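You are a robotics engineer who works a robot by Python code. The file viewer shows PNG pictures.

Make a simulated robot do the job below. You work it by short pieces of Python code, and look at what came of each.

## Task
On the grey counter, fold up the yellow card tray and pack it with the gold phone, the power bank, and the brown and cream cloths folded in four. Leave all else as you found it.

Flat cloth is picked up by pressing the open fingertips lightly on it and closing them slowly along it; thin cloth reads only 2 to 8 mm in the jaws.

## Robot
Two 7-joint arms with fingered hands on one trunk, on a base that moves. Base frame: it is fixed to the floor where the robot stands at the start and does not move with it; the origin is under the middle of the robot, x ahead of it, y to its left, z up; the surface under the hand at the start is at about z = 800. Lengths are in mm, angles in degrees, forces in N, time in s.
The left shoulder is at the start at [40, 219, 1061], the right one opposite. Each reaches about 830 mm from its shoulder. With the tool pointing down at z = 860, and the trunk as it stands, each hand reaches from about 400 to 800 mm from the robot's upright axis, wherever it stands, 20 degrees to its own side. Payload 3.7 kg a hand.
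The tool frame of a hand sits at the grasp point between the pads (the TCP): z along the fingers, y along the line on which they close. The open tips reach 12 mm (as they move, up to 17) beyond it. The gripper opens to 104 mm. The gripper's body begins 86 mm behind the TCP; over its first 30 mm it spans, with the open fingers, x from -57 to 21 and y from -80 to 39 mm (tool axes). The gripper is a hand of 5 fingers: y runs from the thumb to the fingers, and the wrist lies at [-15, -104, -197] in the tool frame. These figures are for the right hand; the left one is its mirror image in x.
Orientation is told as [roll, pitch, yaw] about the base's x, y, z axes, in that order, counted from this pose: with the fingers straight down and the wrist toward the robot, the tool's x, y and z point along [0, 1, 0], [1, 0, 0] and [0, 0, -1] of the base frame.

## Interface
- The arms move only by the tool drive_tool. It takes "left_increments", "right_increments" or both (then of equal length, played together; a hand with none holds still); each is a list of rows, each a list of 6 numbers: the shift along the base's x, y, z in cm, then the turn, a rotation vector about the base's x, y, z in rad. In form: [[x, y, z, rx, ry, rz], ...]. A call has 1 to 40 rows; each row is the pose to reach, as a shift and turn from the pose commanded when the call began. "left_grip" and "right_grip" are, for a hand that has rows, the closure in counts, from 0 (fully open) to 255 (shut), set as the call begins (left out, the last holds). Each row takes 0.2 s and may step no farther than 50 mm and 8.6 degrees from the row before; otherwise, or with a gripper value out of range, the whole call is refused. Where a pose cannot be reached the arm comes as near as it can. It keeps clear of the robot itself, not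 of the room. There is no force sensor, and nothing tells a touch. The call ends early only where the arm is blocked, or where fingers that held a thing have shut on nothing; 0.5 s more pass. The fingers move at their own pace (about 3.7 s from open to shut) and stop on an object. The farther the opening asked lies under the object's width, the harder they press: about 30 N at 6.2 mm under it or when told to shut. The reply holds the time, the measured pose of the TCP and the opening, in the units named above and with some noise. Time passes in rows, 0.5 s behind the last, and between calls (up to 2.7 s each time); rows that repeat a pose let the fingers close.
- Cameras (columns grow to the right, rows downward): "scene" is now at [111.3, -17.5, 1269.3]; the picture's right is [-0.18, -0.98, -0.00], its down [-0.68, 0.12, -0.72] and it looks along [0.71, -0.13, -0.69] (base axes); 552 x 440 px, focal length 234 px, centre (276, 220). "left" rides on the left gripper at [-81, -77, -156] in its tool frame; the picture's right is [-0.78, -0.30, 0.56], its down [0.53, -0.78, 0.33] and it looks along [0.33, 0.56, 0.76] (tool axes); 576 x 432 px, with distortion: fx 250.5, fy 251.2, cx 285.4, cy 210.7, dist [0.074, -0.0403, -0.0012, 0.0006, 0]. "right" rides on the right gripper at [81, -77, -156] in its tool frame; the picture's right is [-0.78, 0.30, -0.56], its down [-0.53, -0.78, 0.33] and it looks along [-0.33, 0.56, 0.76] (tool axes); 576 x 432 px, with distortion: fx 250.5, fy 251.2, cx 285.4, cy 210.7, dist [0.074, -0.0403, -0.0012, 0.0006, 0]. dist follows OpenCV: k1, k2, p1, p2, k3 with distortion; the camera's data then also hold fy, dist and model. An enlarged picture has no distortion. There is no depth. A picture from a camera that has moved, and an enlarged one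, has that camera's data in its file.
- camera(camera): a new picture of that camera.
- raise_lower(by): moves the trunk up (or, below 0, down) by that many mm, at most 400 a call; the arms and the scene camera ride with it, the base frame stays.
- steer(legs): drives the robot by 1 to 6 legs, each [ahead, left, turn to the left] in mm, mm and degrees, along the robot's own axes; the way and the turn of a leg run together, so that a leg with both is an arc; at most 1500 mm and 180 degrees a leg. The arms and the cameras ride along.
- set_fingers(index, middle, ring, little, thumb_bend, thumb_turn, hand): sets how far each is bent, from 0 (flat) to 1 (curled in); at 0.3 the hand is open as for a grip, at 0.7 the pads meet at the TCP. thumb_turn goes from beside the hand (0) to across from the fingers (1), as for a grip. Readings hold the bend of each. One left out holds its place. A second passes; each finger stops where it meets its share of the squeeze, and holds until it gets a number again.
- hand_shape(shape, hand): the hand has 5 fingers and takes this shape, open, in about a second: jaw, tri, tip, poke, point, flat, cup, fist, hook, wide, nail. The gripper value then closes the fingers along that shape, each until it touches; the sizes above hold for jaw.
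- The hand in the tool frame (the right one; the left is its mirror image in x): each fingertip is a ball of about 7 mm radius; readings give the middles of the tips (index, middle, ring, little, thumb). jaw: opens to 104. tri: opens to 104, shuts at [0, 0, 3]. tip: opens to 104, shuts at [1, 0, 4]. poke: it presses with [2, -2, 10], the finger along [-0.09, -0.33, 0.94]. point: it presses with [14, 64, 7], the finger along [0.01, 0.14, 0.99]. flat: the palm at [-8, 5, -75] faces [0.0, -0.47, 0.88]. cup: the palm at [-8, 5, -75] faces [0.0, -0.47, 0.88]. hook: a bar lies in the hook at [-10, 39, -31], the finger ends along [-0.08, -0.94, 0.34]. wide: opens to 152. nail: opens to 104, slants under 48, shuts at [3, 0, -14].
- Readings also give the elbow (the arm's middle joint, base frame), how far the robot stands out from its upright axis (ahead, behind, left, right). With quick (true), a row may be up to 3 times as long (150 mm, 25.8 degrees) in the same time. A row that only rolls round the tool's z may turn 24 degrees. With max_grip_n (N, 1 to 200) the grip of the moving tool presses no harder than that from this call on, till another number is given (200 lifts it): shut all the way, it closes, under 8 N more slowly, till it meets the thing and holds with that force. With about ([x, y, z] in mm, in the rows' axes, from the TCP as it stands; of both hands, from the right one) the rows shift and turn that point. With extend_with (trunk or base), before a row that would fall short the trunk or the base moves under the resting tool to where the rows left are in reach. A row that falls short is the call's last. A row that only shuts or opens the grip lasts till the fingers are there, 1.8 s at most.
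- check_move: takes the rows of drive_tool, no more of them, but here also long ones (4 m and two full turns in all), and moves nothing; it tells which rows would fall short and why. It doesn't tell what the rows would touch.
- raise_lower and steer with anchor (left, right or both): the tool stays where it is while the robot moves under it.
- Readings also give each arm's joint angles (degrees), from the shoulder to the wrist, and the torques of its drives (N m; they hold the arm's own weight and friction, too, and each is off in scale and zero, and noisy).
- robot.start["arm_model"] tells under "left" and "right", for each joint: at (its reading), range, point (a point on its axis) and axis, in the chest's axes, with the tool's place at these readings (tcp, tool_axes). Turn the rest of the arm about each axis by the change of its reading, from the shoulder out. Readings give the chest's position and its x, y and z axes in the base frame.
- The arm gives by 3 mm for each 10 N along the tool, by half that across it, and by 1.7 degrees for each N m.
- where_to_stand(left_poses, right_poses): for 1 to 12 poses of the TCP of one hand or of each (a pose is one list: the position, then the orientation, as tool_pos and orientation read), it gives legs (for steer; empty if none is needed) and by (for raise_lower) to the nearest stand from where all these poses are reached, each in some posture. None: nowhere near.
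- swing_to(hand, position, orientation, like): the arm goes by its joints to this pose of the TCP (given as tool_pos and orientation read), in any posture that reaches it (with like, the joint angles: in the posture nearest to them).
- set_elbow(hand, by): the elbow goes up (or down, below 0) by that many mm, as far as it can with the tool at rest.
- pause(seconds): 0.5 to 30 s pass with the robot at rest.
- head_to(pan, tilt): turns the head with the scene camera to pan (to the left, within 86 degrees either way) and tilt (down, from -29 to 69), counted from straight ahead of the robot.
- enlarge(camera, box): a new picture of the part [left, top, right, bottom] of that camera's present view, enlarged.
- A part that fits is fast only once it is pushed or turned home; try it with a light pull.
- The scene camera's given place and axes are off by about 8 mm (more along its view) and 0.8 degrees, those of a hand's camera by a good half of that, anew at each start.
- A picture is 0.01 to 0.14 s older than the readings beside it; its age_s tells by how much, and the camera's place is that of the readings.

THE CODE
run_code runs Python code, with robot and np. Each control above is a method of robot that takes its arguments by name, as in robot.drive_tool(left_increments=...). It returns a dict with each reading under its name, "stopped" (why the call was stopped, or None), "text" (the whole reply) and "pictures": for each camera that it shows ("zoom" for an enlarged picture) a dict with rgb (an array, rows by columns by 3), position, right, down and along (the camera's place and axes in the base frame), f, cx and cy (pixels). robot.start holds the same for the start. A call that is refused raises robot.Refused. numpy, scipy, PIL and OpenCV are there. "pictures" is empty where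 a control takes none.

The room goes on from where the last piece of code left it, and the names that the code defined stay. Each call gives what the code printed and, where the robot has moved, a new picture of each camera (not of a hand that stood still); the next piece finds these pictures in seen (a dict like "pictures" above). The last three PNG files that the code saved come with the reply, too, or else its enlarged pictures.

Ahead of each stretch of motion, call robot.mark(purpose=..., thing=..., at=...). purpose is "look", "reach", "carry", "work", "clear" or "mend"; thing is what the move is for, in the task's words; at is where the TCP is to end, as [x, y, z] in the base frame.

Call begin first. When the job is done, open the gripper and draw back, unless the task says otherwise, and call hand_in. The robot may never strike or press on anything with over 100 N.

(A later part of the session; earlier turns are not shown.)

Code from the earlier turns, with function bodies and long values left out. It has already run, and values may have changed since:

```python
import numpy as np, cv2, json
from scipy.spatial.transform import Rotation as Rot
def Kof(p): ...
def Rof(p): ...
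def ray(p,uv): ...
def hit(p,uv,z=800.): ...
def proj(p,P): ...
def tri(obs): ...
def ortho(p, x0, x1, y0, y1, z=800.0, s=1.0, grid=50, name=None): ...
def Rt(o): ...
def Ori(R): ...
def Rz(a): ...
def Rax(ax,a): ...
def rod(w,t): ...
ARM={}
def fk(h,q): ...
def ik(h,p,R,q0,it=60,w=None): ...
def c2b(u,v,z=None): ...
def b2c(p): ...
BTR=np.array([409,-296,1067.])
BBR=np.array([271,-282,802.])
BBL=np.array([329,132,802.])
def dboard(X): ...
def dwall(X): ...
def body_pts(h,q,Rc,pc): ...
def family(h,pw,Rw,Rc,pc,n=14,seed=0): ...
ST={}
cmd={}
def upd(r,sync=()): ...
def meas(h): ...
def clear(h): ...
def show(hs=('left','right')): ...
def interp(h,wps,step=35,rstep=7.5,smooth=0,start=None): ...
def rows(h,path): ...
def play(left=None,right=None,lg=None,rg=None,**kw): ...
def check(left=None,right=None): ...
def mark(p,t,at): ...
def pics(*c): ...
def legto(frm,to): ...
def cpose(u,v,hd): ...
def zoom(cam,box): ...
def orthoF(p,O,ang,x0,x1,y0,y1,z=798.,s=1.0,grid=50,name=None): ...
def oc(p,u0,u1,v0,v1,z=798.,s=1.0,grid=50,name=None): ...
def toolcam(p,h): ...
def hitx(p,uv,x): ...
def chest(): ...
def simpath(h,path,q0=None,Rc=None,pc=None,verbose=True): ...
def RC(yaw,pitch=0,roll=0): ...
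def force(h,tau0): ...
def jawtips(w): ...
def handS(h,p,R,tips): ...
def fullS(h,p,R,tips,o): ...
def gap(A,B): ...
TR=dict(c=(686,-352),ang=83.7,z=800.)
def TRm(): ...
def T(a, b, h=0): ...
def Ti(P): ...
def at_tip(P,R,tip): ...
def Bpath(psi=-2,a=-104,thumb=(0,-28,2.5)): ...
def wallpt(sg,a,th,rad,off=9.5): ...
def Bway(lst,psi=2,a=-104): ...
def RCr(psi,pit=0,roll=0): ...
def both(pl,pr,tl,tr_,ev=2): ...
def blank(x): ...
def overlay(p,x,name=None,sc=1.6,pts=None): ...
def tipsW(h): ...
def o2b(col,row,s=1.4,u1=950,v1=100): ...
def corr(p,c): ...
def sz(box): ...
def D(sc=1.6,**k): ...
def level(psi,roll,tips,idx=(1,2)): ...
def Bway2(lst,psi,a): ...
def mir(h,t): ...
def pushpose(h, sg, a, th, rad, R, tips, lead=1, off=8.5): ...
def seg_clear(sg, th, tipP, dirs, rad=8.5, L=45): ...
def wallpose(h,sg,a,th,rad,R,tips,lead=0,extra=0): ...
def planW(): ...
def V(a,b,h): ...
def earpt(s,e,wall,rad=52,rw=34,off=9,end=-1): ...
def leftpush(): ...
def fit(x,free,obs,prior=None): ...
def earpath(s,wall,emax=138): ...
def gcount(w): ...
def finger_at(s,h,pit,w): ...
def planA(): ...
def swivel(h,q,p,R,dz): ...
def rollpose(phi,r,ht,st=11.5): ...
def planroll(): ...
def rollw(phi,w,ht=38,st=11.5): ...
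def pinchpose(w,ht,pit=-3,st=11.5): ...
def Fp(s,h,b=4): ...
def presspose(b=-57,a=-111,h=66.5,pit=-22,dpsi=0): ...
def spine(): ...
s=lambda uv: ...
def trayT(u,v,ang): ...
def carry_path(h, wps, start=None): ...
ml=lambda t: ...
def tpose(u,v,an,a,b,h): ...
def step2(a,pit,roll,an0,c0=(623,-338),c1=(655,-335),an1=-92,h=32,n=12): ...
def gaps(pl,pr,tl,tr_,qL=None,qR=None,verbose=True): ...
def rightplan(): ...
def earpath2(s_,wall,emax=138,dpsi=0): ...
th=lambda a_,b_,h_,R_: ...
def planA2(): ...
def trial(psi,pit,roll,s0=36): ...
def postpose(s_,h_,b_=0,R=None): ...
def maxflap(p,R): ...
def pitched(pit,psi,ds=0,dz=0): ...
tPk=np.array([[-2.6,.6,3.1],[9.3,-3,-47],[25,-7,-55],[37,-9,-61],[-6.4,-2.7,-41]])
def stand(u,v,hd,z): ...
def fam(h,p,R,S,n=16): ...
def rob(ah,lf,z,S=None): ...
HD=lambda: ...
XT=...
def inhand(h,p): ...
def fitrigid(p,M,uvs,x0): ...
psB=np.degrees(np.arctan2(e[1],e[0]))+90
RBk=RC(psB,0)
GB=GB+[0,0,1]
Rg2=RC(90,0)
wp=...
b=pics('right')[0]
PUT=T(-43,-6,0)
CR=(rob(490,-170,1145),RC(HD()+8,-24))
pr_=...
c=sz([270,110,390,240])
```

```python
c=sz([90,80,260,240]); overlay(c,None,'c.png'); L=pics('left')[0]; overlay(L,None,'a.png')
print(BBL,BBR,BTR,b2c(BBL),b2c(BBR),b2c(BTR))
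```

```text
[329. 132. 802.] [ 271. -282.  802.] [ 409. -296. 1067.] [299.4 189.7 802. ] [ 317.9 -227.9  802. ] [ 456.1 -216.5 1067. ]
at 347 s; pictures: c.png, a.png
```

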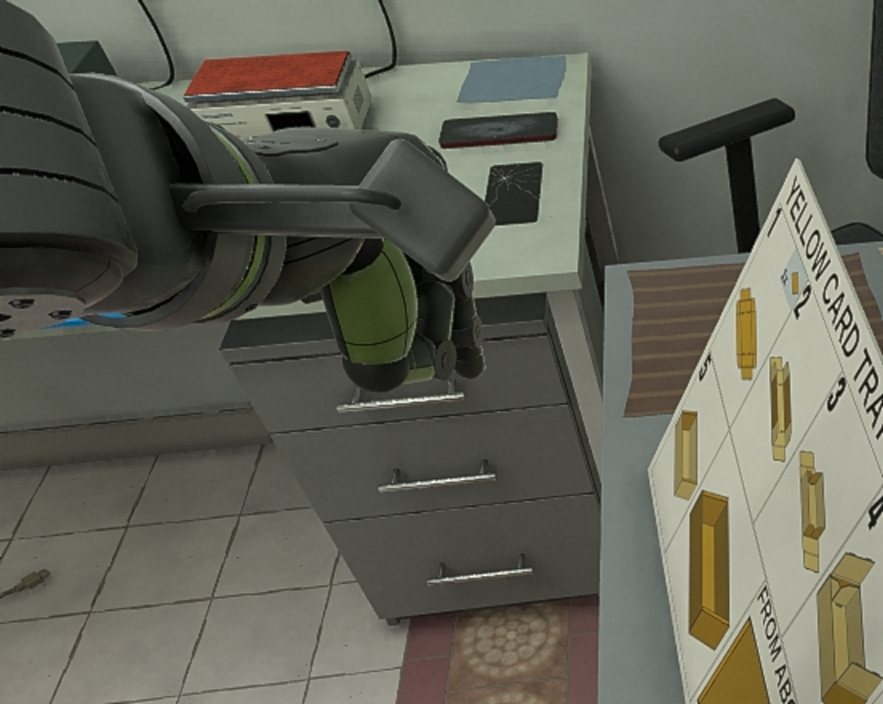

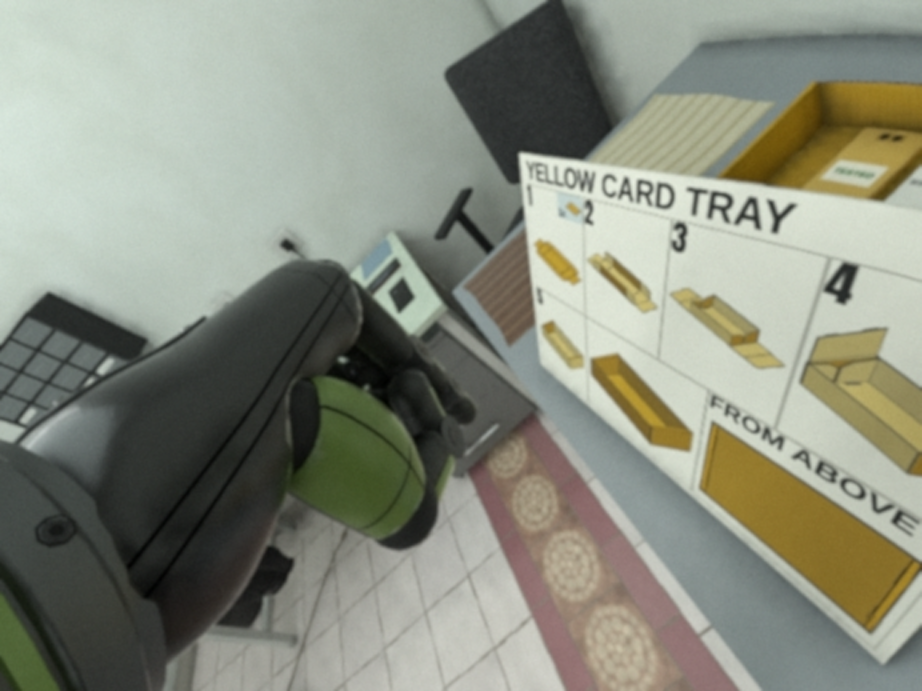

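```python
for nm,uv,z_ in[('plug',(48,573),0),('drawer foot',(392,624),0),('drawer bottom R',(597,594),15),('bench corner',(580,275),710),('bench edge',(470,283),710),('handle',(530,570),130),('counter FL',(605,266),797),('armrest',(665,145),650),('armrest',(793,108),650)]:
    print(nm,b2c(hit(c,s(uv),z_)).ravel().round())
SB=[(-60,330,0),(-100,340,0),(-40,340,-10),(0,340,-15)]
tests=dict(farL=(c2b(500,385,811),RC(0,0)),near=(c2b(305,390,811),RC(0,0)),near90=(c2b(305,390,811),RC(-90,0)),left=(c2b(410,490,811),RC(-90,0)),right=(c2b(400,285,811),RC(-90,0)),up=(c2b(400,390,930),RC(-90,0)),up0=(c2b(400,390,930),RC(0,0)))
for S_ in SB[:3]:
    print(S_); S=stand(*S_,1150)
    for k,(p,R) in tests.items(): print('  ',k,fam('left',p,R,S,6))
```

```text
plug [-896. 1047.    0.]
drawer foot [-262.  791.    0.]
drawer bottom R [ 98. 774.  15.]
bench corner [222. 661. 710.]
bench edge [ 91. 671. 710.]
handle [ 11. 745. 130.]
counter FL [266. 528. 797.]
armrest [ 347. 1103.  650.]
armrest [ 560. 1188.  650.]
(-60, 330, 0)
   farL n6 q[59, 22, -73, 88, 29, -76, 65] mg 39 board 80 wall 380 (wall range 380..380) elb [241, 649, 1002]
   near n6 q[53, 31, -86, 129, 19, -98, 89] mg 15 board 149 wall 575 (wall range 575..575) elb [204, 697, 983]
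   near90 n6 q[49, 41, -66, 112, 78, -63, -31] mg 32 board 170 wall 530 (wall range 530..530) elb [171, 746, 991]
   left n6 q[65, 46, -79, 87, 105, -60, -61] mg 55 board 274 wall 425 (wall range 425..425) elb [191, 766, 1055]
   right n6 q[46, 10, -49, 82, 65, -78, -41] mg 33 board 76 wall 435 (wall range 435..435) elb [213, 591, 940]
   up n6 q[94, 37, -100, 95, 117, -52, -43] mg 47 board 165 wall 435 (wall range 435..435) elb [241, 728, 1166]
   up0 n5 q[78, 30, -81, 118, 45, -93, 83] mg 22 board 125 wall 480 (wall range 480..480) elb [256, 694, 1094]
(-100, 340, 0)
   farL n6 q[59, 15, -67, 76, 27, -73, 57] mg 38 board 80 wall 380 (wall range 380..380) elb [208, 625, 996]
   near n6 q[59, 29, -88, 121, 24, -92, 89] mg 23 board 149 wall 575 (wall range 575..575) elb [185, 698, 1005]
   near90 n6 q[52, 37, -66, 103, 81, -64, -36] mg 41 board 170 wall 530 (wall range 530..530) elb [151, 734, 992]
   left n6 q[66, 39, -76, 75, 106, -64, -65] mg 51 board 274 wall 425 (wall range 425..425) elb [176, 744, 1049]
   right n6 q[61, 12, -69, 69, 83, -64, -44] mg 35 board 76 wall 435 (wall range 435..435) elb [217, 606, 1006]
   up n6 q[95, 31, -102, 83, 123, -54, -50] mg 41 board 165 wall 435 (wall range 435..435) elb [218, 708, 1171]
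   up0 n6 q[79, 27, -81, 108, 45, -89, 78] mg 26 board 125 wall 480 (wall range 480..480) elb [224, 688, 1096]
(-40, 340, -10)
   farL n6 q[46, 31, -58, 102, 21, -86, 65] mg 29 board 80 wall 380 (wall range 380..380) elb [266, 659, 961]
   near n6 q[50, 38, -87, 137, 15, -106, 98] mg 7 board 149 wall 575 (wall range 572..575) elb [266, 690, 982]
   near90 n6 q[30, 50, -50, 124, 70, -66, -24] mg 20 board 170 wall 530 (wall range 530..530) elb [195, 757, 970]
   left n6 q[43, 60, -55, 102, 96, -62, -53] mg 42 board 274 wall 425 (wall range 425..425) elb [207, 790, 1031]
   right n6 q[63, 33, -79, 97, 81, -53, -23] mg 47 board 76 wall 435 (wall range 435..435) elb [306, 662, 1027]
   up n6 q[68, 51, -66, 110, 95, -67, -27] mg 34 board 165 wall 435 (wall range 435..435) elb [274, 747, 1078]
   up0 n4 q[75, 41, -79, 129, 45, -101, 91] mg 14 board 125 wall 480 (wall range 480..480) elb [312, 696, 1090]
at 347 s; pictures: none, as the robot has not moved
```

```python
x0=ST['robot x, y, heading']; W=[cpose(110,-640,48),cpose(-80,-380,10),cpose(-115,385,0)]
legs=[]; cur=list(x0)
for w_ in W: legs.append(legto(cur,w_)); cur=w_
print(np.round(legs))
# clearance of the arms along the way
Rc,pc=chest(); mb=mw=1e9; cur=np.array(x0,float)
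for lg_ in legs:
    for k in range(20):
        d=Rz(cur[2]+lg_[2]/40)@np.array([lg_[0]/20,lg_[1]/20,0]); cur=cur+[d[0],d[1],lg_[2]/20]
        for h in('left','right'):
            X,rad,_=body_pts(h,ST[h+'_joint angles'],Rz(cur[2]),np.array([cur[0],cur[1],pc[2]])); mb=min(mb,np.min(dboard(X)-rad)); mw=min(mw,np.min(dwall(X)-rad))
print(mb,mw,b2c(np.array([cur[0],cur[1],0])))
mark('reach','brown cloth',c2b(500,385,811))
r=upd(robot.steer(legs=legs),('left','right')); show(); print(b2c(np.array([*ST['robot x, y, heading'][:2],0])))
```

```text
[[-132.  191.  -30.]
 [ -41.  325.  -38.]
 [  32.  766.  -10.]]
145.23691830782866 107.9673713563036 [-115.  385.    0.]
t 355.1 stopped None base [-42.1, 402.9, -11.0] chest z 1211.2
left pos [ 458.   495.6 1140.6] c [ 360.   570.8 1140.6] ori [-0.1, -15.0, -15.9] err [0. 0. 0.] w 0.0 poke
    q [113.8, 59.8, -96.2, 129.7, 60.0, -72.7, 71.3] elbow c [  92.1  869.2 1281.1] clear board 386 wall 543
right pos [ 406.   135.9 1143.6] c [ 374.4  207.6 1143.6] ori [0.1, -23.8, -3.1] err [0. 0. 0.] w 51.1 jaw
    q [47.9, 27.9, -18.1, 131.7, 28.6, -104.2, 30.7] elbow c [ 144.1   23.6 1036.2] clear board 147 wall 540
[-114.8  388.5    0. ]
at 355 s; pictures: scene, right, left
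```

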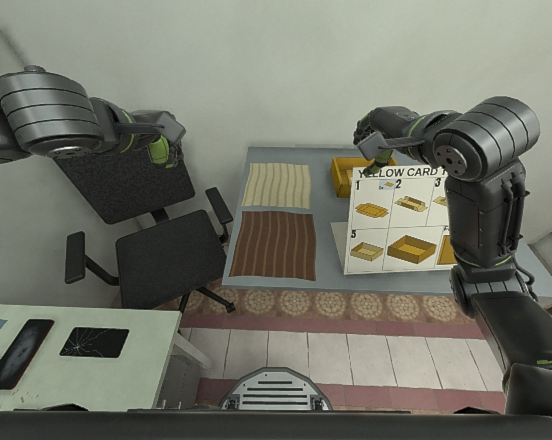

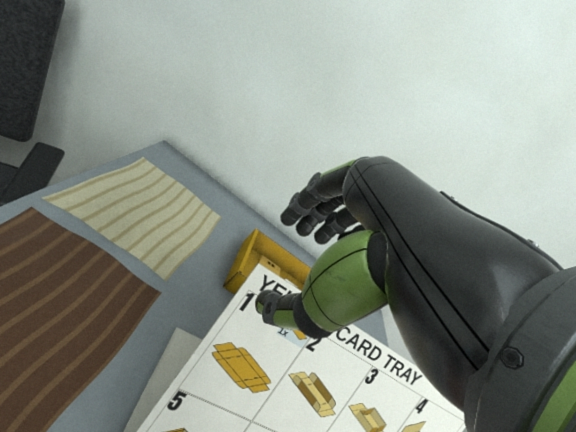

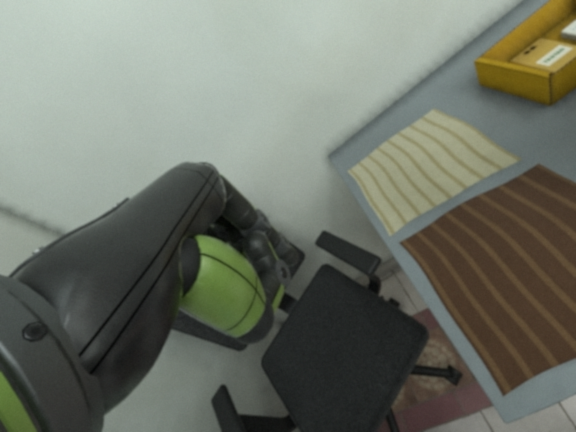

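```python
c=sz([205,145,375,300]); overlay(c,None,'c.png')
L,Rr_=pics('left','right'); overlay(L,None,'a.png'); overlay(Rr_,None,'b.png')
```

```text
at 355 s; pictures: c.png, a.png, b.png
```

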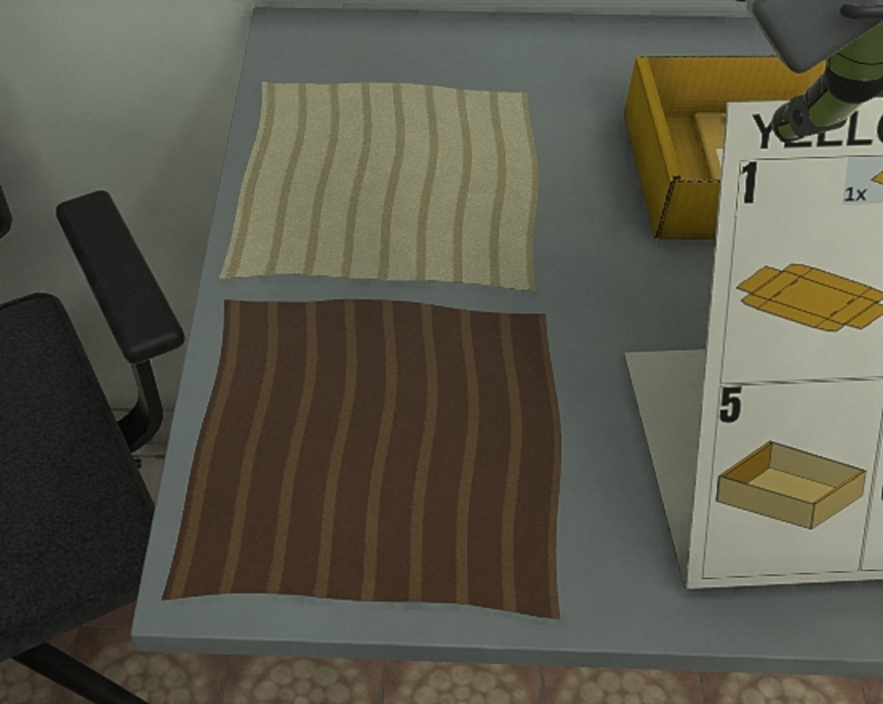

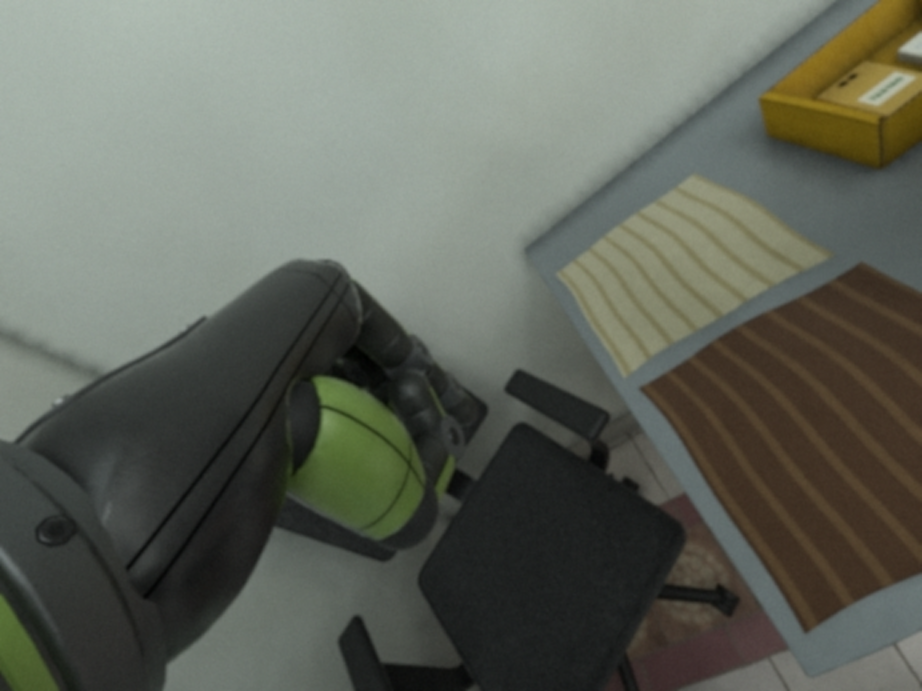

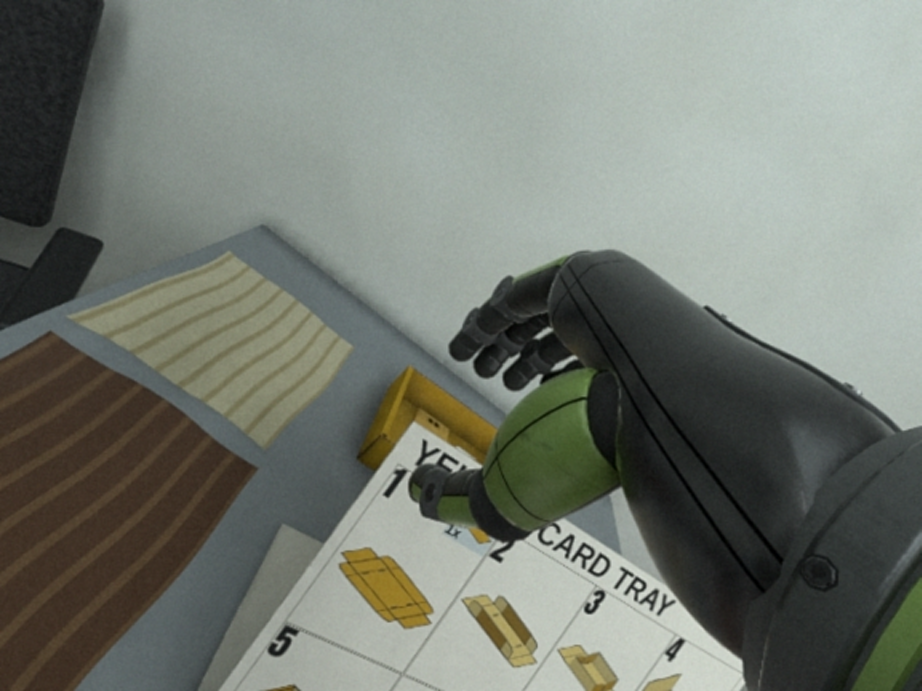

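```python
import inspect
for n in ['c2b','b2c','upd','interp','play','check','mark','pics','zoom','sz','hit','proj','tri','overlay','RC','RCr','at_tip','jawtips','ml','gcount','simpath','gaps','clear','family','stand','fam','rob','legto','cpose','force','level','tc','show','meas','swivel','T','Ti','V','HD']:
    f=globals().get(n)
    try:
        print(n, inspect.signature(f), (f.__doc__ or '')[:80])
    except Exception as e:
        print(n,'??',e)
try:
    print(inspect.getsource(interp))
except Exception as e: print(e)
show()
print(ST.keys())
```

```text
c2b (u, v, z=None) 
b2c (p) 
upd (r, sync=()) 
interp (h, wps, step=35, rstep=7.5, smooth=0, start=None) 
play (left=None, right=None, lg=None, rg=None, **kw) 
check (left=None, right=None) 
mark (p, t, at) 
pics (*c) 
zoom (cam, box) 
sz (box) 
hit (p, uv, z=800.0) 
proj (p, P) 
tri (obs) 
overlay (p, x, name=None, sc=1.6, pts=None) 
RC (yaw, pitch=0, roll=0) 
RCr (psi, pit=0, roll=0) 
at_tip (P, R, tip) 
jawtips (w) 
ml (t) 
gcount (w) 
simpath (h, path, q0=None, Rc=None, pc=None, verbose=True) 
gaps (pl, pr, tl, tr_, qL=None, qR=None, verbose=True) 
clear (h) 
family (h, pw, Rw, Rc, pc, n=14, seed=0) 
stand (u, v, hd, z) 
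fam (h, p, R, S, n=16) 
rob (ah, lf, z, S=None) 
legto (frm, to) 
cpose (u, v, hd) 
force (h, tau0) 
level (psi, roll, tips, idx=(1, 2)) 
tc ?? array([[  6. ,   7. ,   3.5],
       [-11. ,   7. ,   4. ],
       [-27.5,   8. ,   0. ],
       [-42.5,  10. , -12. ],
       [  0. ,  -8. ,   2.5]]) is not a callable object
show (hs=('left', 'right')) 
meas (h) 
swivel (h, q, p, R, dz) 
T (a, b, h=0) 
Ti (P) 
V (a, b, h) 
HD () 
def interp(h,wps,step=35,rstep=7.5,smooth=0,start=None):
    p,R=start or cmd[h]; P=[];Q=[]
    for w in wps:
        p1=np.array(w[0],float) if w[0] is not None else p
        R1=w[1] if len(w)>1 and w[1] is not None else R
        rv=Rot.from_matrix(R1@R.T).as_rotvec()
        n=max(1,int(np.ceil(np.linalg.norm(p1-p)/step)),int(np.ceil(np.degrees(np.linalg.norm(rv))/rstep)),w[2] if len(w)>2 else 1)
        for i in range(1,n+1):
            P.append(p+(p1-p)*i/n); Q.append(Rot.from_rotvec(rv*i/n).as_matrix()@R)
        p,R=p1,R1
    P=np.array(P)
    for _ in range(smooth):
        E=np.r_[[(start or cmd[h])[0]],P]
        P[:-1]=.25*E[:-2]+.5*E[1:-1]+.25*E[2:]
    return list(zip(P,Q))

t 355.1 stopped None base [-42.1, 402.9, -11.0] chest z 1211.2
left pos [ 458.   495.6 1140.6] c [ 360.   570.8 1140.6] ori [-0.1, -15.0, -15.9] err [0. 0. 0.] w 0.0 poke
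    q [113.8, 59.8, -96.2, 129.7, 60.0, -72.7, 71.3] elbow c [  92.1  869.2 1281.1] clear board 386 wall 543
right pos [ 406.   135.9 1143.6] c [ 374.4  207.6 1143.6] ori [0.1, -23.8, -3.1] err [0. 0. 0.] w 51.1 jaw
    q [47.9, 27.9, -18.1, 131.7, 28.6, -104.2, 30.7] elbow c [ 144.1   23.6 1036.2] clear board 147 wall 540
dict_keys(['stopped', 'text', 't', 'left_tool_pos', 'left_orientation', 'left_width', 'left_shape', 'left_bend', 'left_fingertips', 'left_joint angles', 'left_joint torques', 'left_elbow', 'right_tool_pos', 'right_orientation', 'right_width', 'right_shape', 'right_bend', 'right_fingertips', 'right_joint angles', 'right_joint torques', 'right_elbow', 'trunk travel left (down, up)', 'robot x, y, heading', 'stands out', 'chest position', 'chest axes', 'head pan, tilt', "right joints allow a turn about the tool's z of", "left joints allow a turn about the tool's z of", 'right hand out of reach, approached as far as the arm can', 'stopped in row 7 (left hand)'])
at 355 s; pictures: none, as the robot has not moved
```

```python
from PIL import Image
P_=pics('scene','left','right')
for nm,p_ in zip(['s','l','r'],P_):
    im=Image.fromarray(p_['rgb']); im.resize((im.width*2,im.height*2),Image.LANCZOS).save(nm+'.png')
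```

```text
at 355 s; pictures: s.png, l.png, r.png
```

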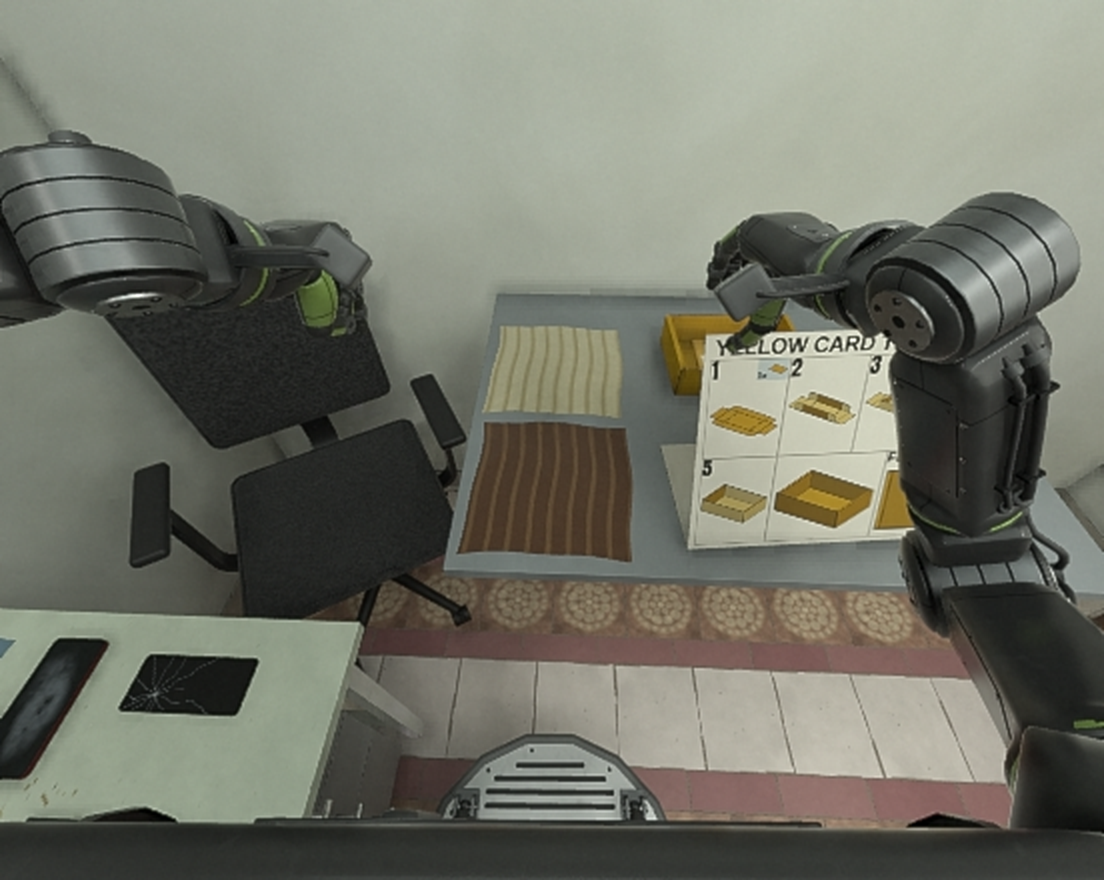

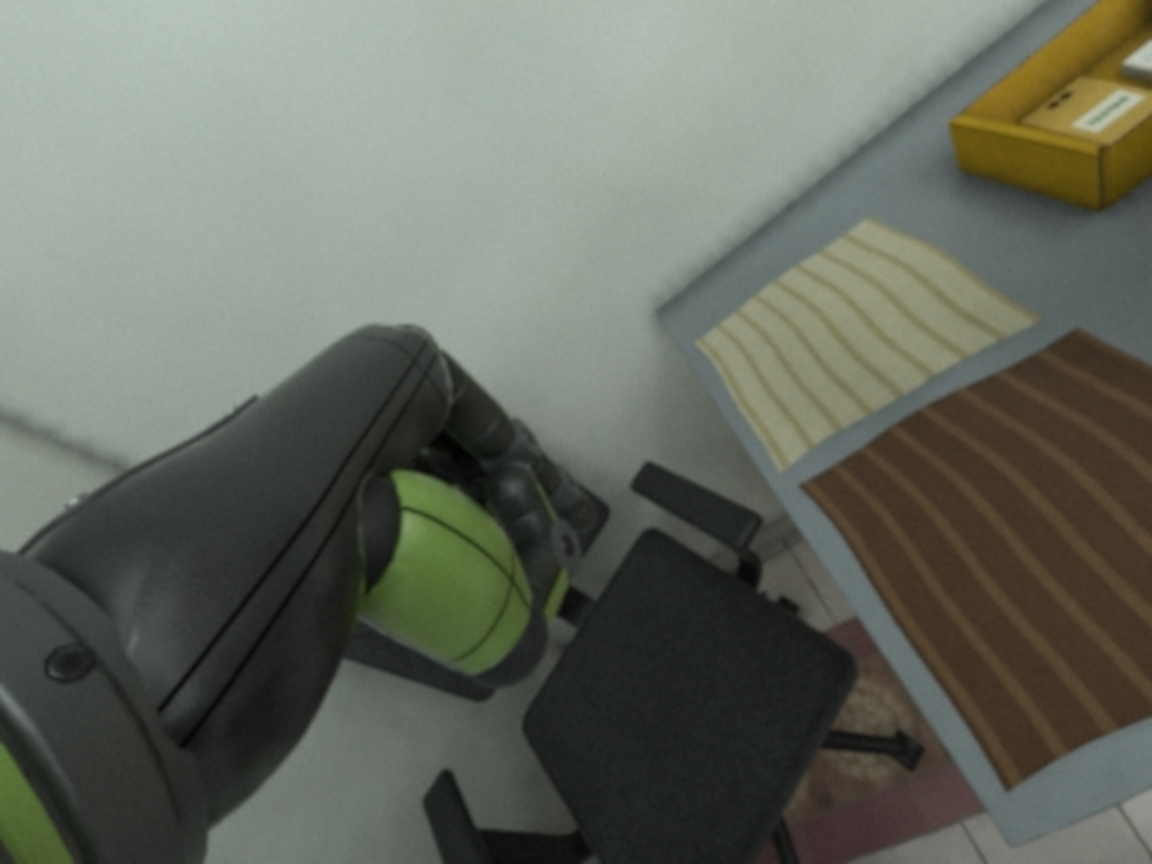

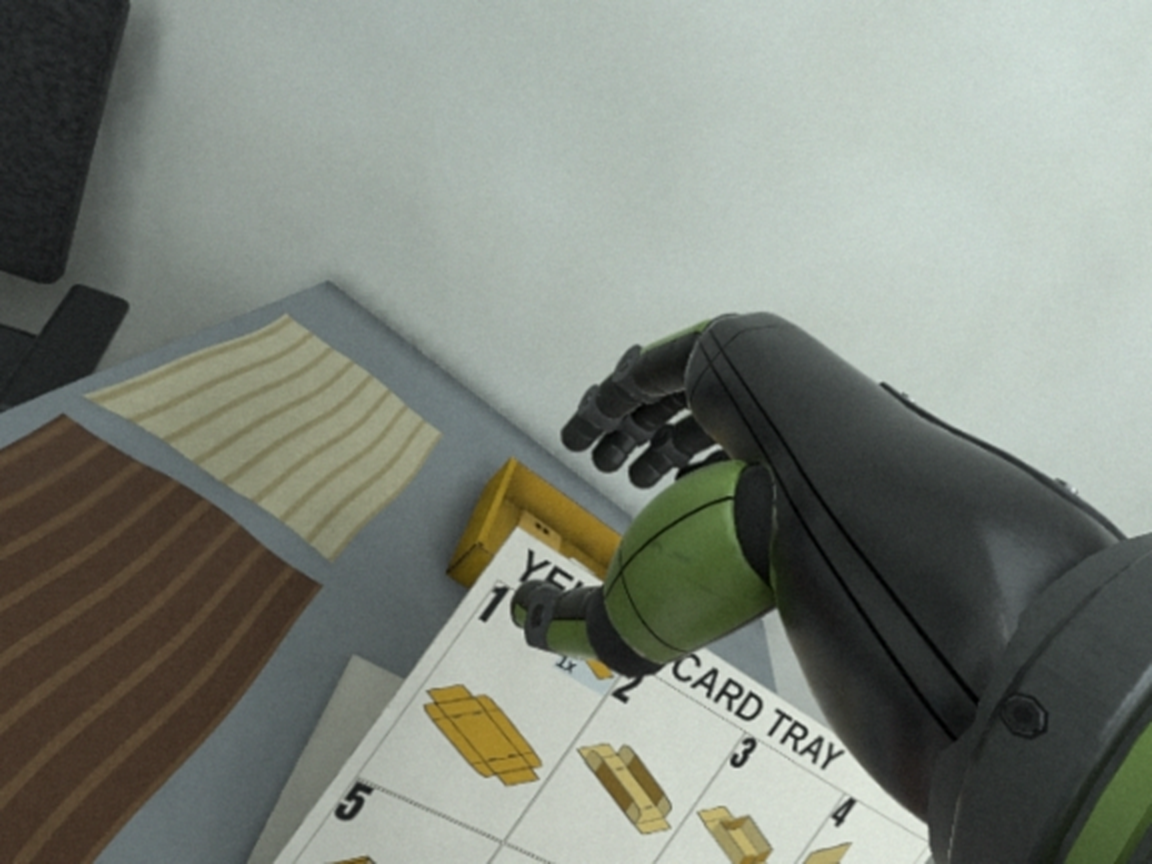

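```python
Sx,L,Rr_=P_
c=sz([205,145,375,300])
print('scene brown',[b2c(hit(c,s(uv),798)[0]).round().tolist() for uv in [(224,300),(546,315),(559,617),(163,599)]])
print('scene cream',[b2c(hit(c,s(uv),798)[0]).round().tolist() for uv in [(262,82),(527,93),(535,290),(220,277)]])
h2=lambda uv:((np.array(uv)+.5)/2-.5)
print('left brown FL,FR,NL',[b2c(hit(L,h2(uv),798)[0]).round().tolist() for uv in [(801,485),(1079,328),(1010,789)]])
print('left cream FL,FR,NR,NL',[b2c(hit(L,h2(uv),798)[0]).round().tolist() for uv in [(696,344),(868,218),(1042,319),(782,469)]])
print('right brown FL,FR',[b2c(hit(Rr_,h2(uv),798)[0]).round().tolist() for uv in [(64,414),(324,585)]])
print('right cream FL,FR,NR,NL',[b2c(hit(Rr_,h2(uv),798)[0]).round().tolist() for uv in [(287,314),(443,434),(332,562),(82,397)]])
for nm,a_,b_,c_ in [('bFL',(801,485),(64,414),(224,300)),('bFR',(1079,328),(324,585),(546,315)),('cFL',(696,344),(287,314),(262,82)),('cFR',(868,218),(443,434),(527,93)),('cNR',(1042,319),(332,562),(535,290)),('cNL',(782,469),(82,397),(220,277))]:
    X_,res=tri([(L,h2(a_)),(Rr_,h2(b_)),(c,s(c_))]); print(nm,b2c(X_).round(),res)
print('counter corners L', [b2c(hit(L,h2(uv),797)[0]).round().tolist() for uv in [(657,313),(1008,843)]])
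X_,res=tri([(Rr_,h2((517,526))),(c,s((727,102)))]); print('board top-left',b2c(X_).round(),res)
print('board bottom-left',b2c(hit(c,s((688,588)),800)[0]).round(), 'base plate far-left',b2c(hit(Rr_,h2((353,655)),800)[0]).round())
overlay(c,None,'a.png')
```

```text
scene brown [[533.0, 497.0, 798.0], [516.0, 249.0, 798.0], [268.0, 267.0, 798.0], [282.0, 514.0, 798.0]]
scene cream [[809.0, 486.0, 798.0], [791.0, 237.0, 798.0], [542.0, 255.0, 798.0], [558.0, 503.0, 798.0]]
left brown FL,FR,NL [[535.0, 497.0, 798.0], [521.0, 248.0, 798.0], [283.0, 513.0, 798.0]]
left cream FL,FR,NR,NL [[808.0, 488.0, 798.0], [797.0, 239.0, 798.0], [547.0, 255.0, 798.0], [562.0, 502.0, 798.0]]
right brown FL,FR [[532.0, 496.0, 798.0], [521.0, 248.0, 798.0]]
right cream FL,FR,NR,NL [[807.0, 485.0, 798.0], [795.0, 239.0, 798.0], [544.0, 255.0, 798.0], [554.0, 502.0, 798.0]]
bFL [535. 497. 796.] [0.9 1.  0.7]
bFR [522. 248. 795.] [1.4 1.2 2.1]
cFL [814. 488. 793.] [0.9 0.7 1.4]
cFR [800. 237. 793.] [1.9 1.4 2.5]
cNR [547. 254. 794.] [1.9 1.  1.4]
cNL [557. 502. 799.] [3.2 2.9 0.6]
counter corners L [[930.0, 505.0, 797.0], [261.0, 532.0, 797.0]]
board top-left [ 454.  188. 1049.] [1.6 1.6]
board bottom-left [287. 184. 800.] base plate far-left [479. 194. 800.]
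at 355 s; pictures: a.png
```

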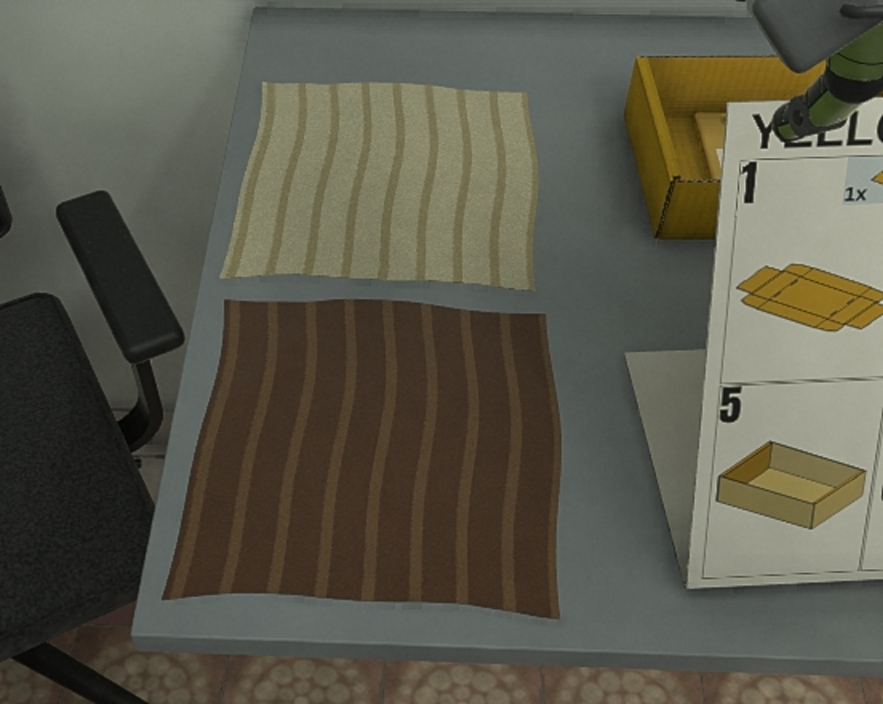

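```python
print(ST['right_fingertips'],ST['right_bend'],ST['right_width'])
pR,RR_=meas('right'); 
try: print((np.array(ST['right_fingertips'])-pR)@RR_)
except Exception as e: print(e)
print(b2c(BBL),b2c(BBR),b2c(BTR))
def outline(pic,seed,tol=28,z=798):
    im=cv2.GaussianBlur(pic['rgb'],(5,5),1.2); lab=cv2.cvtColor(im,cv2.COLOR_RGB2LAB).astype(int)
    m=((lab[...,2]>133)).astype(np.uint8)
    m=cv2.morphologyEx(m,cv2.MORPH_OPEN,np.ones((3,3),np.uint8))
    n,lb=cv2.connectedComponents(m); k=lb[int(seed[1]),int(seed[0])]
    cn=max(cv2.findContours((lb==k).astype(np.uint8),cv2.RETR_EXTERNAL,cv2.CHAIN_APPROX_NONE)[0],key=len)[:,0].astype(float)
    return np.array([b2c(x) for x in hit(pic,cn,z)])[:,:2]
ob=outline(c,s((380,450))); oc=outline(c,s((380,180)))
for nm,o in(('brown',ob),('cream',oc)):
    print(nm,cv2.minAreaRect(o.astype(np.float32)),cv2.contourArea(o.astype(np.float32))**.5)
    M=cv2.moments(o.astype(np.float32)); ce=np.array([M['m10'],M['m01']])/M['m00']; print('centre',ce.round(1))
    for vv in np.arange(260,510,30):
        k=np.abs(o[:,1]-vv)<2
        if k.any(): print('  v',vv,o[k,0].min().round(),o[k,0].max().round(),'mid',((o[k,0].min()+o[k,0].max())/2).round())
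    for uu in ce[0]+np.array([-40,0,40]):
        k=np.abs(o[:,0]-uu)<2; print('  u',round(uu),o[k,1].min().round(),o[k,1].max().round())
```

```text
[[6.6, 32.9, 4.0], [-11.1, 32.9, 3.7], [-27.6, 33.4, 0.2], [-42.4, 35.1, -11.7], [0.3, -33.6, 3.8]] [0.5, 0.5, 0.5, 0.5, 0.52, 1.0] 51.1
[[-126.  -819.7  883.8]
 [-126.9 -836.   876.9]
 [-127.3 -852.5  873.5]
 [-126.4 -870.9  878.3]
 [-192.7 -822.2  882.8]]
[299.4 189.7 802. ] [ 317.9 -227.9  802. ] [ 456.1 -216.5 1067. ]
brown ((402.90582275390625, 377.9006042480469), (254.52816772460938, 260.5062255859375), 85.82582092285156) 247.26641515799346
centre [403.6 378.9]
  v 260 333.0 516.0 mid 424.0
  v 290 272.0 518.0 mid 395.0
  v 320 278.0 523.0 mid 400.0
  v 350 280.0 529.0 mid 405.0
  v 380 280.0 531.0 mid 406.0
  v 410 283.0 531.0 mid 407.0
  v 440 286.0 530.0 mid 408.0
  v 470 286.0 530.0 mid 408.0
  v 500 283.0 442.0 mid 363.0
  u 364 256.0 506.0
  u 404 251.0 504.0
  u 444 249.0 499.0
cream ((678.0980224609375, 366.257080078125), (258.22265625, 262.845458984375), 86.03043365478516) 250.789851766456
centre [678.7 367.5]
  v 260 542.0 793.0 mid 668.0
  v 290 546.0 798.0 mid 672.0
  v 320 551.0 803.0 mid 677.0
  v 350 553.0 808.0 mid 681.0
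  v 380 553.0 811.0 mid 682.0
  v 410 557.0 809.0 mid 683.0
  v 440 561.0 809.0 mid 685.0
  v 470 559.0 809.0 mid 684.0
  v 500 556.0 621.0 mid 588.0
  u 639 243.0 497.0
  u 679 237.0 493.0
  u 719 237.0 488.0
at 355 s; pictures: none, as the robot has not moved
```

```python
def hb(h,path,tips):
    return min(np.min(dboard(handS(h,p,R,tips)[0])-handS(h,p,R,tips)[1]) for p,R in path)
def depth(R,w,h):
    t=jawtips(w); t[:,2]=[4,3.7,.2,-11.7,3.8]
    if h=='left': t=ml(t)
    return -(t@R.T)[:,2].round(1)
for ro in(-11,11): print(ro,depth(RCr(-4,0,ro),60,'left'), b2c(RCr(-4,0,ro)@np.array([15,-104,-197.])).round())
for ro in(-3,3): print(ro,depth(RCr(-4,0,ro),60,'right'), b2c(RCr(-4,0,ro)@np.array([-15,-104,-197.])).round())
print(depth(RCr(-4,2,-11),60,'left'))
```

```text
-11 [ 2.8  5.7  5.4 -3.4  3.7] [-100.   59.  191.]
11 [  5.1   1.5  -5.1 -19.6   3.7] [-105.  -16.  196.]
-3 [  4.3   3.1  -1.2 -13.9   3.8] [-104.    3.  198.]
3 [ 3.7  4.3  1.6 -9.5  3.8] [-106.  -18.  196.]
[ 4.   7.   6.7 -2.1  2.4]
at 355 s; pictures: none, as the robot has not moved
```

```python
PSI=-3.8
EU=np.array([np.cos(np.radians(PSI)),np.sin(np.radians(PSI))]); EV=np.array([-EU[1],EU[0]])
def CP(ce,du,dv_,z): x=np.array(ce)+EU*du+EV*dv_; return c2b(x[0],x[1],z)
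def RL(pit=0): return Rax(c2b(EV[0],EV[1]),0)@Rot.from_rotvec(c2b(EV[0],EV[1],0)*np.radians(pit)).as_matrix()@RCr(PSI,-1.2,-11)
def RRt(pit=0): return Rot.from_rotvec(c2b(EV[0],EV[1],0)*np.radians(pit)).as_matrix()@RCr(PSI,0,3)
print(np.abs(Rot.from_rotvec(c2b(EV[0],EV[1],0)*np.radians(-20)).as_matrix()@RC(PSI,0)-RC(PSI,-20)).max())
ceB=np.array([403.3,378.]); HD2=106.5
aL=interp('left',[(CP(ceB,0,HD2+25,960),RL(-3),7),(CP(ceB,0,HD2,845),RL(),4)],smooth=2)
aR=interp('right',[(CP(ceB,-25,-HD2+5,1085),RRt(-16),3),(CP(ceB,-10,-HD2+3,960),RRt(-4),4),(CP(ceB,0,-HD2,842),RRt(),4)],smooth=2)
print(len(aL),len(aR))
tl=ml(jawtips(60)); tr_=jawtips(60)
qL,qR=gaps(aL,aR,tl,tr_); print('hand-board',hb('right',aR,tr_))
def foldpath(ce,zL,zR):
    W=[(0,0,0,1),(4,30,0,2),(22,80,-5,2),(50,118,-12,2),(66,122,-16,1),(55,112,-20,1),(20,85,-27,2),(-25,48,-33,2),(-62,16,-35,2)]
    pl=interp('left',[(CP(ce,du,HD2,zL+dz),RL(pi),n) for du,dz,pi,n in W[1:]],start=(CP(ce,0,HD2,zL),RL()),smooth=1)
    pr=interp('right',[(CP(ce,du,-HD2,zR+dz),RRt(pi),n) for du,dz,pi,n in W[1:]],start=(CP(ce,0,-HD2,zR),RRt()),smooth=1)
    return pl,pr
fl,fr=foldpath(ceB,811,808)
qL2,qR2=gaps(fl,fr,ml(jawtips(0)),jawtips(0),qL,qR); print('hand-board',hb('right',fr,jawtips(0)))
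a={'left_increments':rows('left',aL+fl),'right_increments':rows('right',aR+fr)}
print(robot.check_move(**a)['text'][:800])
print(ARM['left']['rng'].T,ARM['right']['rng'].T)
# cream in place from a nearer stand
ceC=np.array([678.7,366.])
for st in [(60,400,0,1230),(60,400,10,1230),(60,400,18,1230),(60,400,10,1150)]:
    S=stand(*st); print(st)
    print('  R',fam('right',CP(ceC,0,-HD2,808),RRt(),S))
    print('  L',fam('left',CP(ceC,0,HD2,811),RL(),S))
```

```text
2.220446049250313e-16
11 11
left end q [  77.3   37.8 -106.8  100.    33.9  -47.9   90. ] elbow c [ 183.5  784.3 1148.3] min board 221 wall 469 err 0.0
right end q [ 27.7  19.6 -38.1 102.    9.6 -82.1  44.5] elbow c [ 76.3  72.6 950.9] min board 11 wall 485 err 0.0
gaps [125, 91, 64, 53, 49, 46, 43, 37, 32, 26, 21]
hand-board 12.005245311418115
left end q [  50.4   43.8 -105.5  112.   -39.   -66.3  119.4] elbow c [ 112.8  810.9 1053.1] min board 219 wall 433 err 0.0
right end q [ -0.2  24.6 -44.3 113.3 -46.1 -53.9  71.9] elbow c [-65.3  49.4 917.7] min board 7 wall 450 err 0.0
gaps [21, 21, 21, 21, 21, 21, 21, 21, 21, 21, 21, 21, 21, 21]
hand-board 10.685168272087871
every row is in reach
left fingertips at the last pose, as now bent (base frame): [[433.0, 415.0, 825.0], [409.0, 443.0, 861.0], [407.0, 461.0, 862.0], [407.0, 475.0, 865.0], [406.0, 426.0, 859.0]]
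right fingertips at the last pose, as now bent (base frame): [[408.0, 211.0, 840.0], [405.0, 194.0, 840.0], [399.0, 178.0, 842.0], [390.0, 165.0, 852.0], [353.0, 219.0, 802.0]]
[[ -66.  -23. -147.    2. -164. -115. -172.]
 [ 170.  147.  147.  144.  164.  115.  172.]] [[ -66.  -23. -147.    2. -164. -115. -172.]
 [ 170.  147.  147.  144.  164.  115.  172.]]
(60, 400, 0, 1230)
  R n15 q[32, -19, 18, 70, -19, -61, -6] mg 4 board 14 wall 210 (wall range 210..210) elb [275, 279, 986]
  L n15 q[59, 20, -79, 62, 40, -42, 56] mg 43 board 264 wall 194 (wall range 194..194) elb [361, 710, 1077]
(60, 400, 10, 1230)
  R n15 q[29, -18, 30, 81, -19, -63, -12] mg 5 board 30 wall 210 (wall range 210..210) elb [282, 310, 975]
  L n14 q[61, 3, -79, 46, 47, -39, 42] mg 26 board 264 wall 194 (wall range 194..194) elb [335, 670, 1079]
(60, 400, 18, 1230)
  R n15 q[27, -16, 37, 89, -16, -66, -14] mg 7 board 37 wall 210 (wall range 210..210) elb [287, 322, 962]
  L n13 q[63, -14, -79, 23, 59, -33, 23] mg 9 board 264 wall 194 (wall range 194..194) elb [316, 613, 1095]
(60, 400, 10, 1150)
  R n15 q[31, -14, 20, 91, -17, -79, -6] mg 9 board 28 wall 210 (wall range 210..210) elb [297, 290, 896]
  L n15 q[65, 8, -75, 59, 46, -51, 45] mg 31 board 264 wall 194 (wall range 194..194) elb [341, 698, 1024]
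at 355 s; pictures: scene
```

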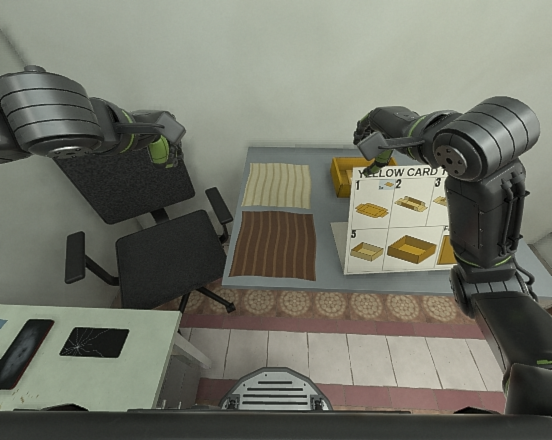

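```python
aL=interp('left',[(CP(ceB,0,HD2+35,960),RL(-3),7),(CP(ceB,0,HD2,835),RL(),4)],smooth=2)
aR=interp('right',[(CP(ceB,-25,-HD2+20,1085),RRt(-16),3),(CP(ceB,-10,-HD2+20,945),RRt(-4),4),(CP(ceB,0,-HD2,832),RRt(),4)],smooth=2)
qL,qR=gaps(aL,aR,tl,tr_); print('hand-board',hb('right',aR,tr_))
mark('reach','brown cloth',aL[-1][0])
upd(robot.hand_shape(shape='jaw',hand='left'))
r=play(aL,aR,lg=gcount(60),rg=gcount(60),max_grip_n=15); show()
for h in('left','right'): print(h,ST[h+'_fingertips'],ST[h+'_bend'],[b2c(x).round().tolist() for x in tipsW(h)])
```

```text
left end q [  76.    37.4 -106.9   98.9   32.6  -47.2   90.4] elbow c [ 183.2  782.3 1142.1] min board 220 wall 469 err 0.0
right end q [ 27.4  20.1 -39.3 100.9   9.5 -80.3  45.4] elbow c [ 74.7  70.1 950.8] min board 11 wall 485 err 0.0
gaps [121, 84, 55, 44, 40, 38, 36, 29, 24, 20, 17, 21]
hand-board 18.73407213377721
t 359.5 stopped None base [-42.0, 403.0, -11.0] chest z 1210.3
left pos [492.1 403.8 834.8] c [410.3 486.7 834.8] ori [-11.2, -1.1, -13.9] err [ 0.4  2.4 -0.2] w 60.2 jaw
    q [76.0, 38.1, -106.6, 99.8, 32.5, -47.5, 90.6] elbow c [ 181.2  785.1 1142.1] clear board 224 wall 471
right pos [439.  196.9 831.8] c [395.8 273.6 831.8] ori [2.6, -0.1, -14.3] err [-0.1  1.9 -0.2] w 58.2 jaw
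    q [27.4, 20.1, -39.6, 101.8, 8.9, -81.1, 45.7] elbow c [ 74.5  70.8 949. ] clear board 14 wall 487
left [[-6.5, 37.6, 3.5], [11.0, 37.3, 3.6], [28.1, 37.5, 0.4], [42.2, 39.1, -12.2], [0.5, -36.7, 3.4]] [0.47, 0.47, 0.47, 0.47, 0.47, 1.0] [[447.0, 477.0, 833.0], [448.0, 495.0, 830.0], [449.0, 512.0, 830.0], [452.0, 528.0, 839.0], [374.0, 489.0, 831.0]]
right [[4.6, 37.0, 4.4], [-11.1, 37.6, 4.3], [-28.2, 36.4, 0.4], [-42.1, 38.8, -11.7], [0.0, -38.0, 2.2]] [0.47, 0.47, 0.47, 0.47, 0.49, 1.0] [[433.0, 276.0, 828.0], [433.0, 260.0, 827.0], [430.0, 243.0, 830.0], [432.0, 229.0, 842.0], [358.0, 276.0, 830.0]]
at 360 s; pictures: scene, right, left
```

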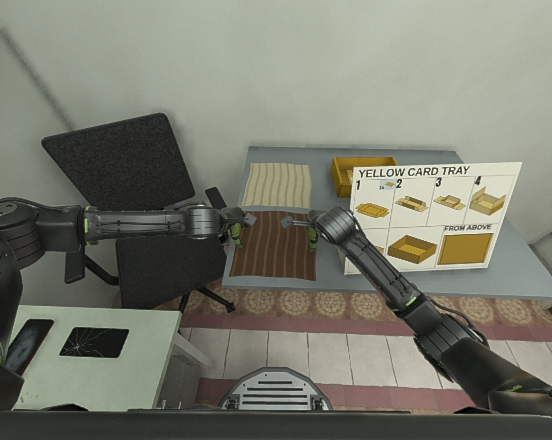

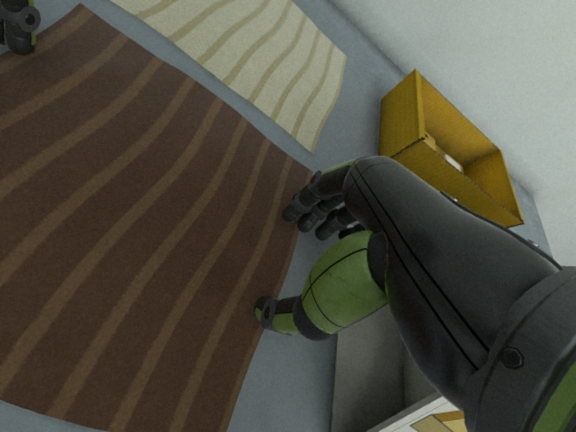

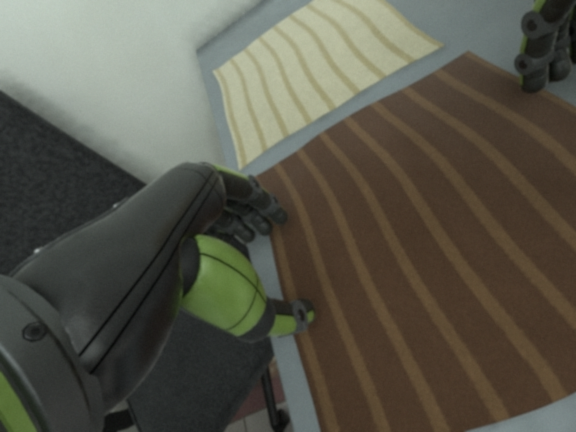

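```python
L2,R2=pics('left','right')
corn=[c2b(534,497,797),c2b(520,248,797),c2b(270,266,797),c2b(283,513,797)]
for h,p_,nm in(('left',L2,'l.png'),('right',R2,'r.png')):
    tw=tipsW(h); ft=tw.copy(); ft[:,2]=797
    pts=np.r_[corn,tw,ft,[c2b(x[0],x[1],797) for x in ob[::25]]]
    overlay(p_,None,nm,sc=2,pts=pts)
```

```text
at 360 s; pictures: l.png, r.png
```

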